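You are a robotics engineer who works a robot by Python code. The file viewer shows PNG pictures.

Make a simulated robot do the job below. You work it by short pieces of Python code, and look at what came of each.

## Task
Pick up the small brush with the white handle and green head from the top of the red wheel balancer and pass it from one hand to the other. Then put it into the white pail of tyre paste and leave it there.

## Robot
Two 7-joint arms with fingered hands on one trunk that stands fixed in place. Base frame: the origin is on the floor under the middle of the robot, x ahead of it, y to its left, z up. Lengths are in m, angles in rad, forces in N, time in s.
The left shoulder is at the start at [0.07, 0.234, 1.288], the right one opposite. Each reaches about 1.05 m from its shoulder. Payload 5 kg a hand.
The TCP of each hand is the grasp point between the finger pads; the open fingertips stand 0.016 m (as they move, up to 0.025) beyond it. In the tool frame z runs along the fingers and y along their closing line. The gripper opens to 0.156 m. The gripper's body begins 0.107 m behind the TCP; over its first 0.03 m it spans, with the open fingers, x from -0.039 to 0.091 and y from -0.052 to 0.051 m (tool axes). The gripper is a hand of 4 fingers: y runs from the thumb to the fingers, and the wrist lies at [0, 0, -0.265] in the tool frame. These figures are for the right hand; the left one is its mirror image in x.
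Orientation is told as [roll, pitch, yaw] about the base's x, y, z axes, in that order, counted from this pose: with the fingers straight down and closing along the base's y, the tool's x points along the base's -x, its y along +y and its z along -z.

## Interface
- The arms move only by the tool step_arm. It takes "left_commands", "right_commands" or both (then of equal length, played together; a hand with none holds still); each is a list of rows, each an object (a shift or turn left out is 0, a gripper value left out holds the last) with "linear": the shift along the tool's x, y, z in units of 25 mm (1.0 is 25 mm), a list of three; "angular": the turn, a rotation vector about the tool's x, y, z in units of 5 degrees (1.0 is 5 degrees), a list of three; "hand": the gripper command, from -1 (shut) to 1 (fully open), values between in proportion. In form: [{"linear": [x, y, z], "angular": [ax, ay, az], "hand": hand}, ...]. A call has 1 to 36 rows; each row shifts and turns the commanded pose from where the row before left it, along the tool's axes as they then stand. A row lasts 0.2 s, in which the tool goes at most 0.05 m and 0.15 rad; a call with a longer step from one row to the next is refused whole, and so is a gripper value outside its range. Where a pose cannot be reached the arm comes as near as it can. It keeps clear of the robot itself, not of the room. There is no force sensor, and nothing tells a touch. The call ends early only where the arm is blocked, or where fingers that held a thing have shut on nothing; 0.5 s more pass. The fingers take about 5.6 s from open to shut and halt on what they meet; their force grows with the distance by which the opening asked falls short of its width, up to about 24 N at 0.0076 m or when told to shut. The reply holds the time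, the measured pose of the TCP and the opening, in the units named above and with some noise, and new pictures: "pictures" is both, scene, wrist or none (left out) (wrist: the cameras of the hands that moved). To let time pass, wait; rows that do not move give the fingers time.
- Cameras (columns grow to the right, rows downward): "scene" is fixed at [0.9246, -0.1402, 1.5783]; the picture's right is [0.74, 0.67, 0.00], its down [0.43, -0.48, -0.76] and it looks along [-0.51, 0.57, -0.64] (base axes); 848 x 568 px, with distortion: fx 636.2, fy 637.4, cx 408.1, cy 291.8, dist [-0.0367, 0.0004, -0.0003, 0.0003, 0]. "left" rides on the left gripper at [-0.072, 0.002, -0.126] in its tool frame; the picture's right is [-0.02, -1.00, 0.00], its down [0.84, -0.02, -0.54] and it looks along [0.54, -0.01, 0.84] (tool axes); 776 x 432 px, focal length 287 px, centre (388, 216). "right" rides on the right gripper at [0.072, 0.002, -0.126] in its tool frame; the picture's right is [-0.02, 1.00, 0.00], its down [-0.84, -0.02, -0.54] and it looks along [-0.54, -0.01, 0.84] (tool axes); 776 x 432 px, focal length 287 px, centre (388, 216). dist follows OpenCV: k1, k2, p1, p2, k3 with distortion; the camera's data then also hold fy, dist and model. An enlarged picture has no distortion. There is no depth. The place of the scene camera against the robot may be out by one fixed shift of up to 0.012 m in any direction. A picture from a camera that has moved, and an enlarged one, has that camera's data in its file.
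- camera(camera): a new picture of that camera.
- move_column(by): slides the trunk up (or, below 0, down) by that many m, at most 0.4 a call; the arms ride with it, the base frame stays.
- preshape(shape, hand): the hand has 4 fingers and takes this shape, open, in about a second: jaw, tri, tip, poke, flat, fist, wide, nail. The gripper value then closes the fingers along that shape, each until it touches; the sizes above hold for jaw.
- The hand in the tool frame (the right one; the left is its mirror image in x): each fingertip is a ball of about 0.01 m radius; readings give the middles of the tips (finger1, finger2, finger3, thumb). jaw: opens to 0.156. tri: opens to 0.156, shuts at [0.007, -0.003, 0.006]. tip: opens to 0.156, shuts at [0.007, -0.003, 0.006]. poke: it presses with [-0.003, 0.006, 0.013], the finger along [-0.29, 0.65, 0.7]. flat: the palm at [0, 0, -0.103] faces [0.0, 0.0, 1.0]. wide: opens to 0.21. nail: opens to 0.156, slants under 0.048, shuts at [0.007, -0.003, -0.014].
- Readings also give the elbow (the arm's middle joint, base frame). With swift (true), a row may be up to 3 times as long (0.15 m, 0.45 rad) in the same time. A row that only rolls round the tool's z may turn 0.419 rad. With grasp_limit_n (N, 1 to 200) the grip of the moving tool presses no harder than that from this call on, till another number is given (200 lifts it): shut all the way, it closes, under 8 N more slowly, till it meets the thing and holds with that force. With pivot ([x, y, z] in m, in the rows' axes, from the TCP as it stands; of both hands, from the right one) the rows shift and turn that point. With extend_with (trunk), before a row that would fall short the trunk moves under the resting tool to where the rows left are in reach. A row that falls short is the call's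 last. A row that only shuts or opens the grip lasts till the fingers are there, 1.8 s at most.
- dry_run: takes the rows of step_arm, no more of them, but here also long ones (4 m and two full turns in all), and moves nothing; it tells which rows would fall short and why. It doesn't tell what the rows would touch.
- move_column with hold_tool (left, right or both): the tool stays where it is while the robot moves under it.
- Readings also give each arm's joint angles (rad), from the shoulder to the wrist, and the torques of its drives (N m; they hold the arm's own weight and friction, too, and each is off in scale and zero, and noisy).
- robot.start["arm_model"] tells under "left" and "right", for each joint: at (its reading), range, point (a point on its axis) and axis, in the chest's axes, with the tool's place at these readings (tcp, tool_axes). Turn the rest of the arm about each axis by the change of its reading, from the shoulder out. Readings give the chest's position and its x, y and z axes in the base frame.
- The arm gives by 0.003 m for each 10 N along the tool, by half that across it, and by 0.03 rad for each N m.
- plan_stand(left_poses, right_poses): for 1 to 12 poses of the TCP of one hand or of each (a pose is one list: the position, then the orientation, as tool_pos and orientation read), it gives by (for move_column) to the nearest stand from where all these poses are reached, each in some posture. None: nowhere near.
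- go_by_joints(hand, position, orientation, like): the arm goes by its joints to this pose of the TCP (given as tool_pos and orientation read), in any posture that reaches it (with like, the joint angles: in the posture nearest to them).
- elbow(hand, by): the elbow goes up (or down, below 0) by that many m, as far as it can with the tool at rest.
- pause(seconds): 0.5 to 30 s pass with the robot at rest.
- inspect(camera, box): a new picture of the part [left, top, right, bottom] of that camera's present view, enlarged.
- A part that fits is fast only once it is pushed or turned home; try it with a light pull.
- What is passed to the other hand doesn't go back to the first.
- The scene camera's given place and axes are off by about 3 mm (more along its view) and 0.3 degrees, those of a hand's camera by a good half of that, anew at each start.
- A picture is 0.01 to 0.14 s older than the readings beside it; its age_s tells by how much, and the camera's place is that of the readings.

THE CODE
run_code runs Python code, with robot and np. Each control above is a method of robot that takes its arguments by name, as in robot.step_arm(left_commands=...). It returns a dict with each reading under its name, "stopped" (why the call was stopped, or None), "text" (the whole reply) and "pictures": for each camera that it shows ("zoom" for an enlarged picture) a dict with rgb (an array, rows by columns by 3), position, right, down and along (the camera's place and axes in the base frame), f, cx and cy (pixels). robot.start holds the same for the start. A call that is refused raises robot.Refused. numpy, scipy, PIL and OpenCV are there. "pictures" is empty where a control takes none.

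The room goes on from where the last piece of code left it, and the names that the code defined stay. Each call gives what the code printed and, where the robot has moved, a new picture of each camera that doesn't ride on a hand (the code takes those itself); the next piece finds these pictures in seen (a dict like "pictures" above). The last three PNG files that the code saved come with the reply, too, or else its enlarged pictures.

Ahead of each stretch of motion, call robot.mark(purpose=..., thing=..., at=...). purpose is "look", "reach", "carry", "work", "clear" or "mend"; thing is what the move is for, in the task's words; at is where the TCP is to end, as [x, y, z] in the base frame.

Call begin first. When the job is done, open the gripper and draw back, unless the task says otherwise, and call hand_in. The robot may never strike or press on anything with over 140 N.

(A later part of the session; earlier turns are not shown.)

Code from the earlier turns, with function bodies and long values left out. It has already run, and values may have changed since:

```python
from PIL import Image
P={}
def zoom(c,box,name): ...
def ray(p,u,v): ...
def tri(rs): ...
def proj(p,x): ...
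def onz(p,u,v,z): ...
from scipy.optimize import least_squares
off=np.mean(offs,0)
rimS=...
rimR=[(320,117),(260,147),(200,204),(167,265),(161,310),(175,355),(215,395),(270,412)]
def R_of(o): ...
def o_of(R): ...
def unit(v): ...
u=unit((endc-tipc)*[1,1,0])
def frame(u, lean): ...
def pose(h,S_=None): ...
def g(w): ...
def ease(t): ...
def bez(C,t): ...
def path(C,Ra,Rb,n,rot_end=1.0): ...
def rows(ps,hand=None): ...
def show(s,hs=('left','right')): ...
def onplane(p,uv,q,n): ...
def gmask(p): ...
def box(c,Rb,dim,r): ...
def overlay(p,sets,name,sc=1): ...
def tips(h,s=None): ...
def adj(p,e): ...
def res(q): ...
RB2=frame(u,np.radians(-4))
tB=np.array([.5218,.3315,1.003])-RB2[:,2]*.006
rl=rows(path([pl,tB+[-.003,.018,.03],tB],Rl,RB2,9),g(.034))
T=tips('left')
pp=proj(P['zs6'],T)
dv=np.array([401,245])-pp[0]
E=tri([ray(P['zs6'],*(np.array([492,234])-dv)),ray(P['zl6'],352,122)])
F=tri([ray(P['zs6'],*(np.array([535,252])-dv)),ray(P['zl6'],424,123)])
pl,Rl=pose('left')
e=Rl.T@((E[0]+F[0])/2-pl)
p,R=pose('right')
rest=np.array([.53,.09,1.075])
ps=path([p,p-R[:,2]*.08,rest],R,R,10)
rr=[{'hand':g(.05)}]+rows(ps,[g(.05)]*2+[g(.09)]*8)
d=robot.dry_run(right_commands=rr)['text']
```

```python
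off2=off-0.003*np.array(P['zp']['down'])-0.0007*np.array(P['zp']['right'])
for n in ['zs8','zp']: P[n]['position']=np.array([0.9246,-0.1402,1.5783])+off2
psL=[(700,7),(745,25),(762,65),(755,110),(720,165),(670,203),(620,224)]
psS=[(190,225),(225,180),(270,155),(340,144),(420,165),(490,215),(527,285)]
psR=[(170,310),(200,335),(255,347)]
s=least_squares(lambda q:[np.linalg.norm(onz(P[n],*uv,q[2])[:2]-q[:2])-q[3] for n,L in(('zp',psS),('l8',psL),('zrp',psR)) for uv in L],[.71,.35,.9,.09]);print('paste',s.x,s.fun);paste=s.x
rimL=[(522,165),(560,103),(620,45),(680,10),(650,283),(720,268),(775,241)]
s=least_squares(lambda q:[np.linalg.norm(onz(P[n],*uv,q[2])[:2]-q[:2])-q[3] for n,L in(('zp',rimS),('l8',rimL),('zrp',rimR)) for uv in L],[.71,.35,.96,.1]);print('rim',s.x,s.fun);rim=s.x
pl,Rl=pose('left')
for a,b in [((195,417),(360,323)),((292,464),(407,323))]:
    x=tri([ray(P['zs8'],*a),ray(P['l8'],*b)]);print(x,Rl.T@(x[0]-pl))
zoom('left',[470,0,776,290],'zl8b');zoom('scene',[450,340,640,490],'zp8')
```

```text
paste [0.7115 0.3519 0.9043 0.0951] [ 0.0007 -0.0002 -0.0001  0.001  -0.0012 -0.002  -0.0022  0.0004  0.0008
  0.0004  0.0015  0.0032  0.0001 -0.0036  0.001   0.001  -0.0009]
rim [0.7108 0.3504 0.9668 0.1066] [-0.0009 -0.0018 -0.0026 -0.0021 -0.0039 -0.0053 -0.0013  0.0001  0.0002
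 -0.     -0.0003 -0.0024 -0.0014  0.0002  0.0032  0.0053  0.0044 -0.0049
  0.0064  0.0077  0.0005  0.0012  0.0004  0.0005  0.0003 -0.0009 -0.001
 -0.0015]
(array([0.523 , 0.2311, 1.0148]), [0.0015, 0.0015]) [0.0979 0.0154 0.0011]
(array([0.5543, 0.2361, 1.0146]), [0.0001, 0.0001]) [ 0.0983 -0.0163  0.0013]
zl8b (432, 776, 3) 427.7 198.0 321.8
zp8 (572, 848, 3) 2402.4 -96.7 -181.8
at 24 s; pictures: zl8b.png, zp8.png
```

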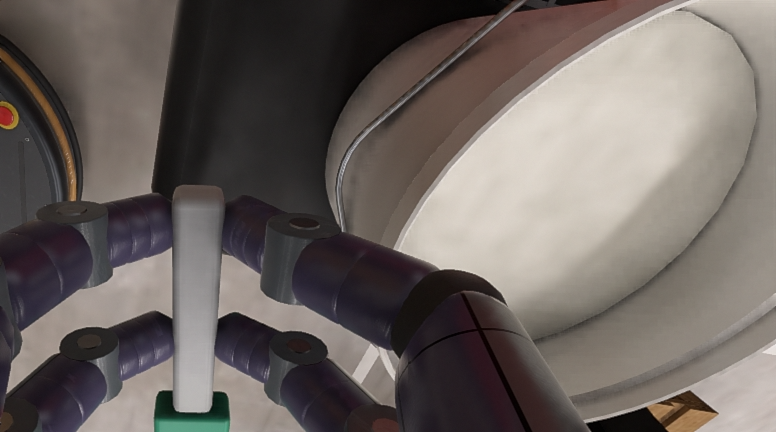

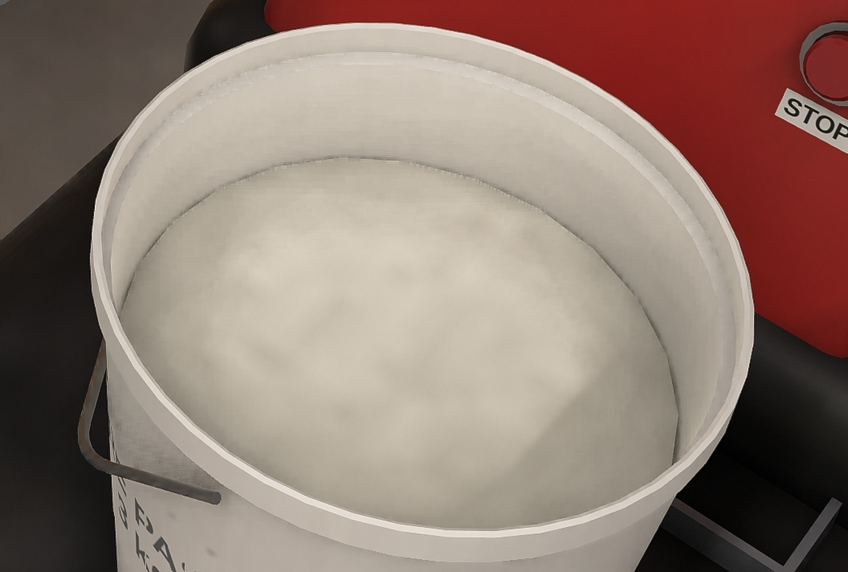

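```python
RC=frame(u,np.radians(8));c=np.array([.7115,.351,0]);tC=c+.027*u+[0,0,.937]
pl,Rl=pose('left')
ps=path([pl,[.58,.345,1.05],[.725,.382,1.07],tC+[0,0,.07],tC],Rl,RC,18,rot_end=.8)
hp=np.array([[.1,.016,.017],[.1,-.016,.017],[-.035,0,.013]]+[[x,y*s_,z] for x in(-.036,.036) for s_ in(1,-1) for y,z in((.02,.018),(.045,-.022),(.065,-.06))])
cl=[]
for q,Q in ps:
    W=q+hp@Q.T;r=np.linalg.norm(W[:,:2]-c[:2],axis=1);cl.append(np.min(np.hypot(r-.102,np.maximum(W[:,2]-.967,0))))
print(np.array(cl))
rl=rows(ps);d=robot.dry_run(left_commands=rl)['text'];print(d)
if 'every row' in d and min(cl)>.015:
    robot.mark(purpose='carry',thing='small brush into the white pail of tyre paste',at=tC.tolist())
    S=robot.step_arm(left_commands=rl,pictures='none');show(S,['left'])
    P['l9']=robot.camera(camera='left')['pictures']['left'];Image.fromarray(P['l9']['rgb']).save('l9.png')
    zoom('left',[240,100,540,320],'zl9');zoom('scene',[450,340,640,490],'zp9')
```

```text
[0.0757 0.0741 0.0695 0.0625 0.0549 0.0509 0.0546 0.0552 0.0528 0.047
 0.0408 0.0339 0.0295 0.0302 0.0304 0.0305 0.028  0.0273 0.0273]
every row is in reach
left fingertips at the last pose, as now bent (base frame): [[0.688, 0.399, 0.935], [0.696, 0.356, 0.929], [0.724, 0.361, 0.929], [0.718, 0.404, 0.936]]
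t 28.3 stopped None chest [0.0011, -0.0005, 1.2884]
left tool_pos [0.7071, 0.3789, 0.9378]
left orientation [-0.005, -0.14, 1.747]
left gripper_width 0.0122
left fingertips [[-0.022, 0.0151, 0.0071], [0.0216, 0.0148, 0.0062], [0.0219, -0.0141, 0.0059], [-0.0223, -0.0154, 0.0059]]
left joint angles [-1.094, 2.524, 0.436, 1.173, -0.941, 1.094, 0.356]
left joint torques [23.26, 6.06, 5.84, -5.18, 0.36, -0.16, -0.03]
left elbow [0.3442, 0.4258, 1.3972]
zl9 (432, 776, 3) 563.8 384.1 227.8
zp9 (572, 848, 3) 2402.4 -96.7 -181.8
at 28 s; pictures: scene, l9.png, zl9.png, zp9.png
```

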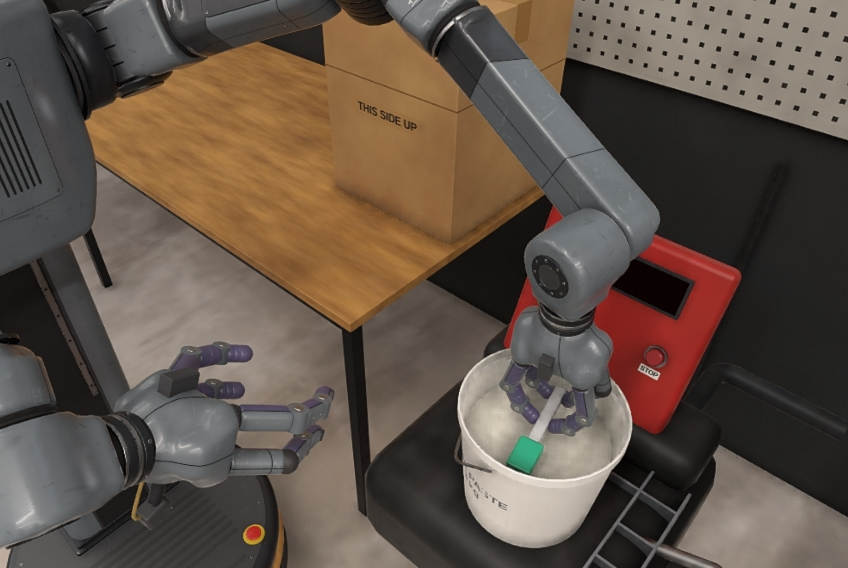

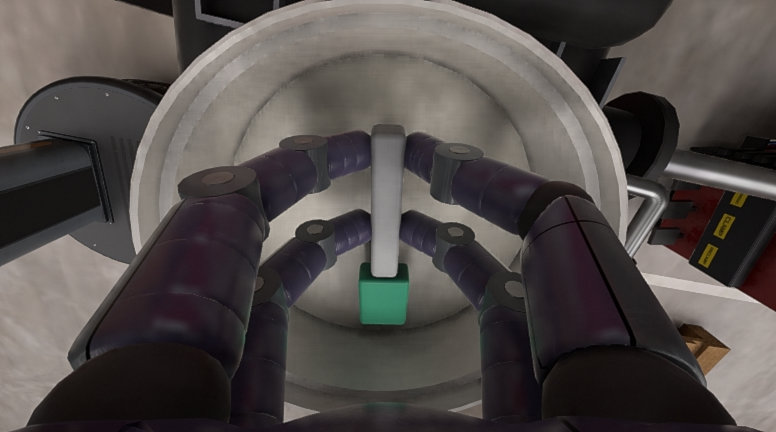

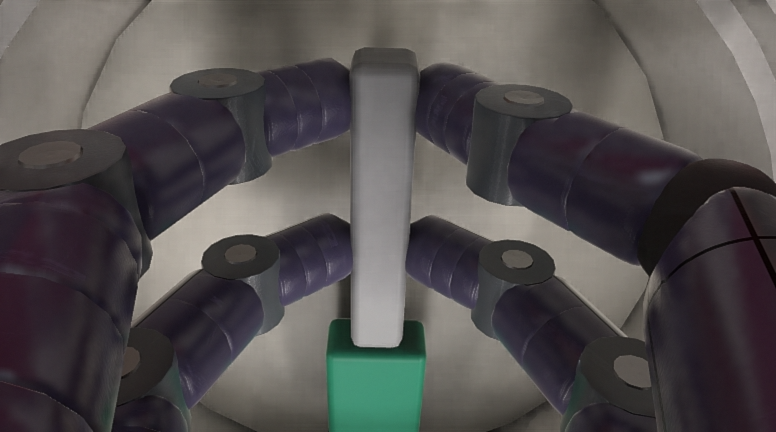

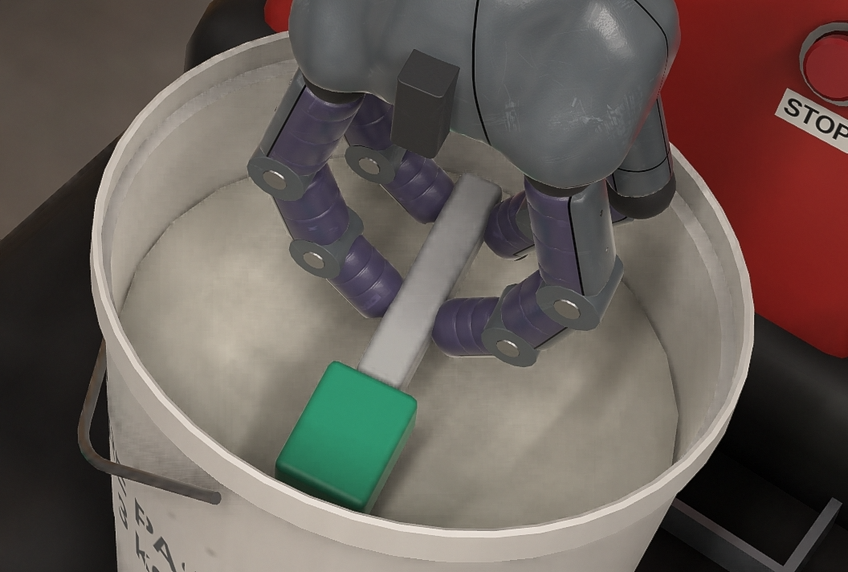

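```python
ps9=[(378,52),(300,71),(251,120),(235,160),(460,72),(510,120),(526,165),(310,318),(450,316)]
s=least_squares(lambda q:[np.linalg.norm(onz(P[n],*uv,q[2])[:2]-q[:2])-q[3] for n,L in(('zp',psS),('l8',psL),('l9',ps9)) for uv in L],[.71,.35,.9,.09]);print('paste',s.x,s.fun)
pl,Rl=pose('left');print(pl+Rl@[.098,0,.017],tips('left'))
zoom('left',[320,240,450,345],'zl9b');zoom('scene',[490,425,570,485],'zp9b')
```

```text
paste [0.7101 0.3523 0.9041 0.0959] [-0.0012 -0.0023 -0.0021 -0.0008 -0.0024 -0.0025 -0.0021 -0.0009  0.0001
  0.0004  0.0019  0.004   0.001  -0.003   0.002   0.0032  0.002   0.0011
  0.0017  0.0003 -0.002   0.0031 -0.0014]
[0.7238 0.2857 0.9073] [[0.6883 0.3987 0.9338]
 [0.6962 0.3561 0.9286]
 [0.7247 0.3608 0.929 ]
 [0.7183 0.4041 0.9351]]
zl9b (432, 776, 3) 1181.3 400.3 -98.7
zp9b (572, 848, 3) 5983.9 -727.7 -1253.1
at 28 s; pictures: zl9b.png, zp9b.png
```

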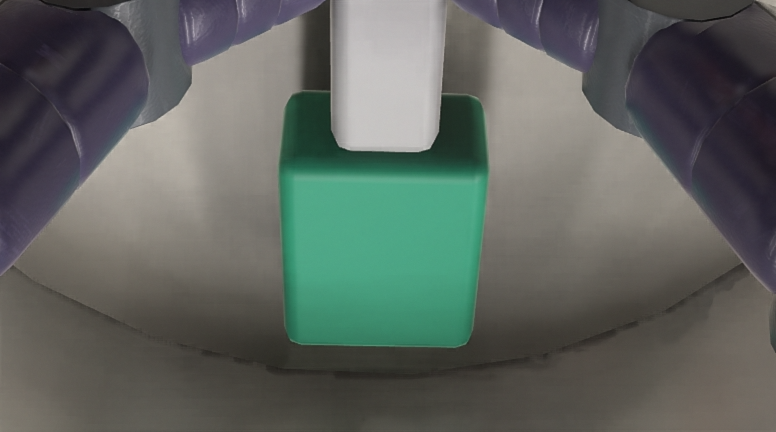

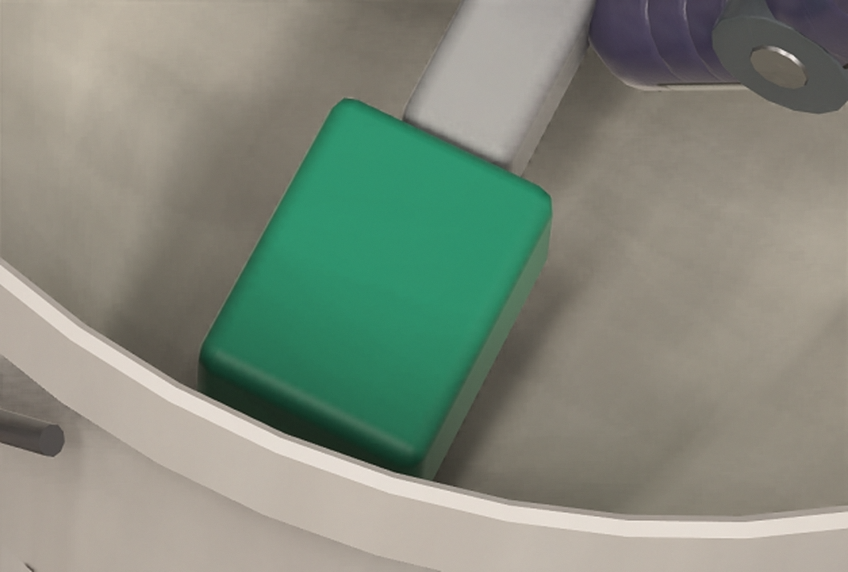

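```python
pl,Rl=pose('left');R2=frame(u,np.radians(5));h=np.array([.098,0,.017])
q=pl+Rl@h-[0,0,.003]-R2@h
rl=rows(path([pl,q],Rl,R2,3));d=robot.dry_run(left_commands=rl)['text'];print(q,d)
if 'every row' in d:
    robot.mark(purpose='carry',thing='small brush into the white pail of tyre paste',at=q.tolist())
    S=robot.step_arm(left_commands=rl,pictures='none');show(S,['left'])
    if S['stopped'] is None:
        robot.mark(purpose='clear',thing='small brush in the white pail of tyre paste',at=q.tolist())
        S=robot.step_arm(left_commands=[{'hand':g(.036)}],pictures='none');show(S,['left'])
    P['l10']=robot.camera(camera='left')['pictures']['left'];Image.fromarray(P['l10']['rgb']).save('l10.png')
    zoom('scene',[450,340,640,490],'zp10')
```

```text
[0.7073 0.3804 0.9298] every row is in reach
left fingertips at the last pose, as now bent (base frame): [[0.688, 0.4, 0.926], [0.696, 0.357, 0.922], [0.724, 0.362, 0.922], [0.718, 0.406, 0.926]]
t 29.2 stopped None chest [0.001, -0.0004, 1.2885]
left tool_pos [0.7064, 0.3813, 0.9298]
left orientation [0.003, -0.089, 1.746]
left gripper_width 0.0123
left fingertips [[-0.022, 0.0151, 0.0071], [0.0216, 0.0148, 0.0062], [0.0219, -0.0141, 0.0059], [-0.0223, -0.0154, 0.0059]]
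left joint angles [-1.112, 2.491, 0.454, 1.164, -0.913, 1.082, 0.312]
left joint torques [22.07, 5.6, 5.87, -5.2, 0.42, -0.15, -0.12]
left elbow [0.3429, 0.4336, 1.3917]
t 30.4 stopped None chest [0.0011, -0.0005, 1.2884]
left tool_pos [0.7065, 0.3814, 0.9295]
left orientation [0.0, -0.089, 1.745]
left gripper_width 0.0369
left fingertips [[-0.0221, 0.0269, 0.0054], [0.0218, 0.0265, 0.0054], [0.0217, -0.0264, 0.0063], [-0.0225, -0.0279, 0.0055]]
left joint angles [-1.112, 2.491, 0.452, 1.164, -0.915, 1.082, 0.314]
left joint torques [22.81, 6.45, 6.0, -5.23, 0.49, -0.09, -0.09]
left elbow [0.345, 0.436, 1.3879]
zp10 (572, 848, 3) 2402.4 -96.7 -181.8
at 30 s; pictures: scene, l10.png, zp10.png
```

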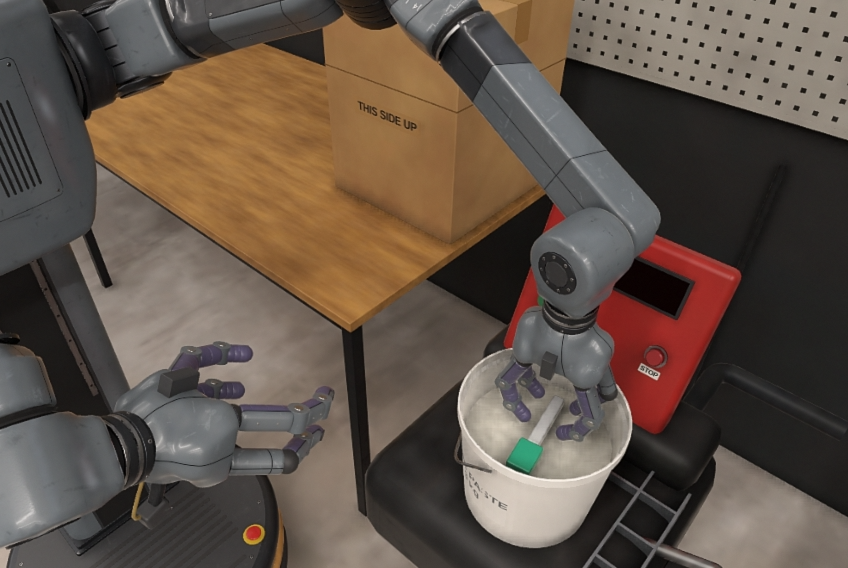

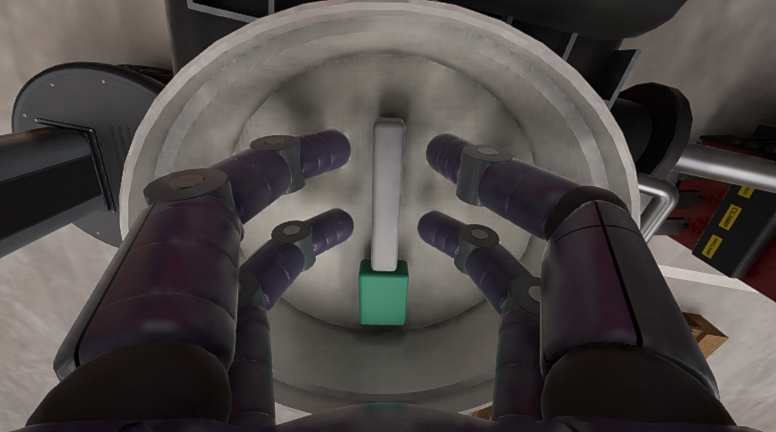

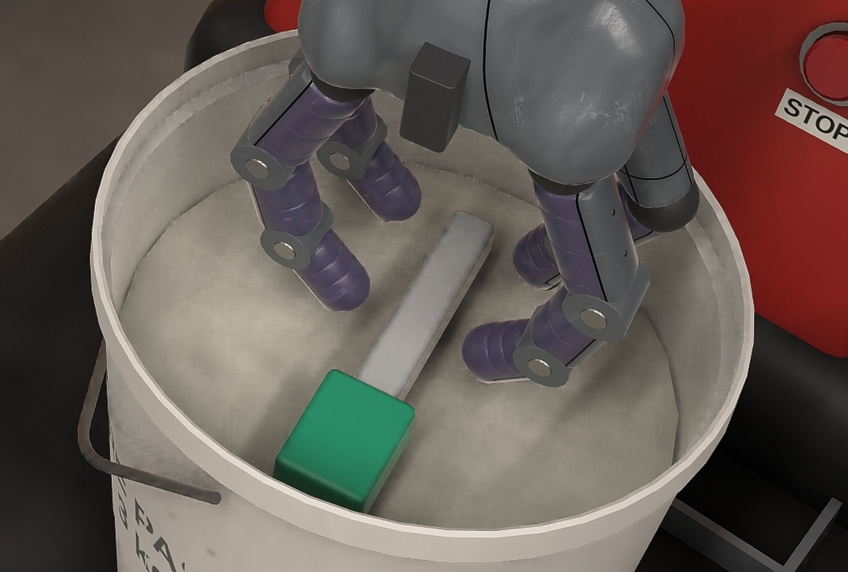

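```python
pl,Rl=pose('left');end=np.array([.58,.38,1.15])
ps=path([pl,pl+[0,-.005,.1],pl+[0,-.005,.18],end],Rl,Rl,14)
hand=[g(.036) if q[2]<1.02 else g(.09) for q,_ in ps[1:]]
rl=rows(ps,hand);d=robot.dry_run(left_commands=rl)['text'];print(d)
if 'every row' in d:
    robot.mark(purpose='clear',thing='white pail of tyre paste',at=end.tolist())
    S=robot.step_arm(left_commands=rl,pictures='none');show(S)
    zoom('scene',[400,320,730,560],'zp11')
```

```text
every row is in reach
left fingertips at the last pose, as now bent (base frame): [[0.55, 0.397, 1.147], [0.558, 0.354, 1.143], [0.611, 0.363, 1.143], [0.605, 0.407, 1.147]]
t 33.7 stopped None chest [0.0011, -0.0005, 1.2879]
left tool_pos [0.5808, 0.3801, 1.1513]
left orientation [-0.001, -0.089, 1.745]
left gripper_width 0.0889
left fingertips [[-0.0218, 0.0542, 0.0058], [0.022, 0.0534, 0.0061], [0.0222, -0.0542, 0.0064], [-0.0216, -0.054, 0.0056]]
left joint angles [-0.429, 2.231, 0.349, 1.632, -1.065, 1.429, 0.452]
left joint torques [15.19, 14.04, 8.41, -4.79, 0.64, 0.06, -0.14]
left elbow [0.193, 0.5039, 1.48]
right tool_pos [0.5302, 0.0886, 1.0737]
right orientation [-0.005, -1.053, 1.753]
right gripper_width 0.0896
right fingertips [[0.0222, 0.0544, 0.0065], [-0.0221, 0.0545, 0.0065], [-0.022, -0.0551, 0.0075], [0.022, -0.0541, 0.0064]]
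right joint angles [1.059, 0.845, -1.119, 2.039, 2.002, -0.951, -2.395]
right joint torques [24.96, 1.85, 12.22, 2.5, -0.22, 1.51, -0.12]
right elbow [0.2986, -0.477, 1.1779]
zp11 (572, 848, 3) 1490.2 50.3 -65.9
at 34 s; pictures: scene, zp11.png
```

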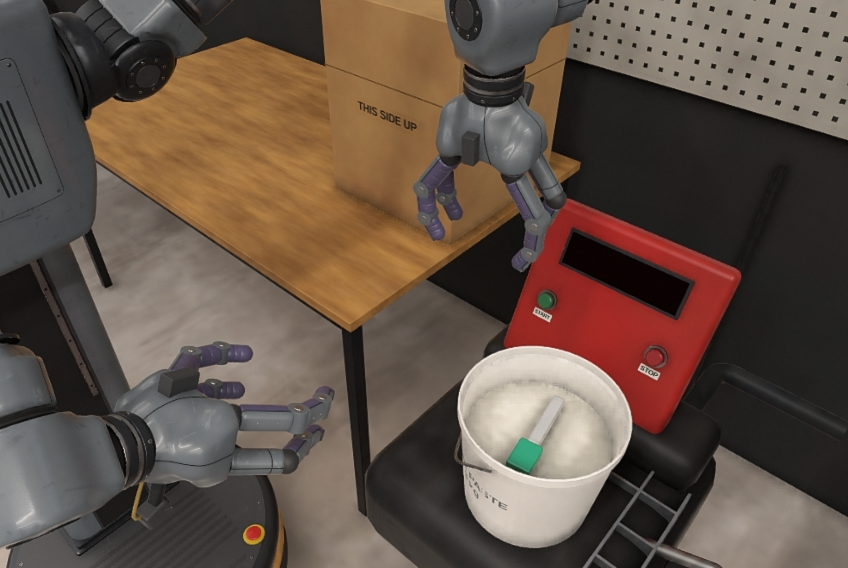

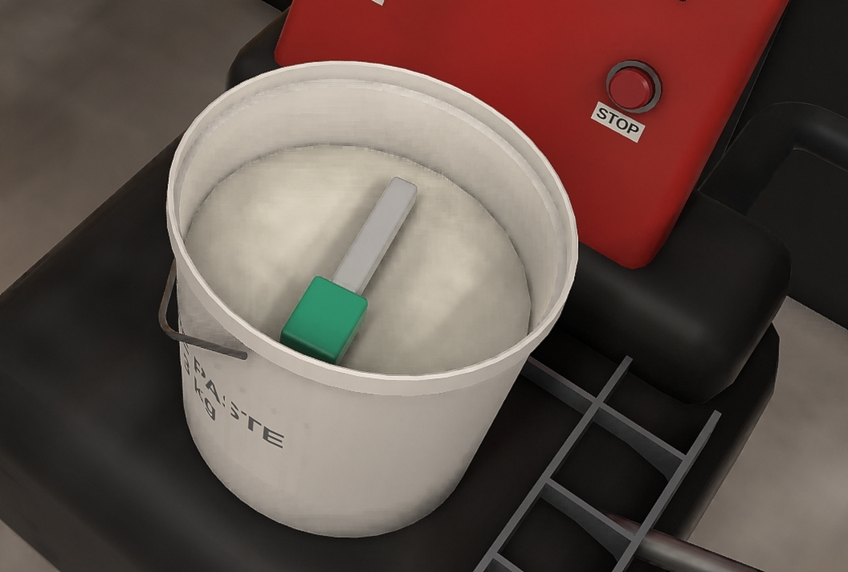

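Request:
hand_in()

```text
Handed in.
```

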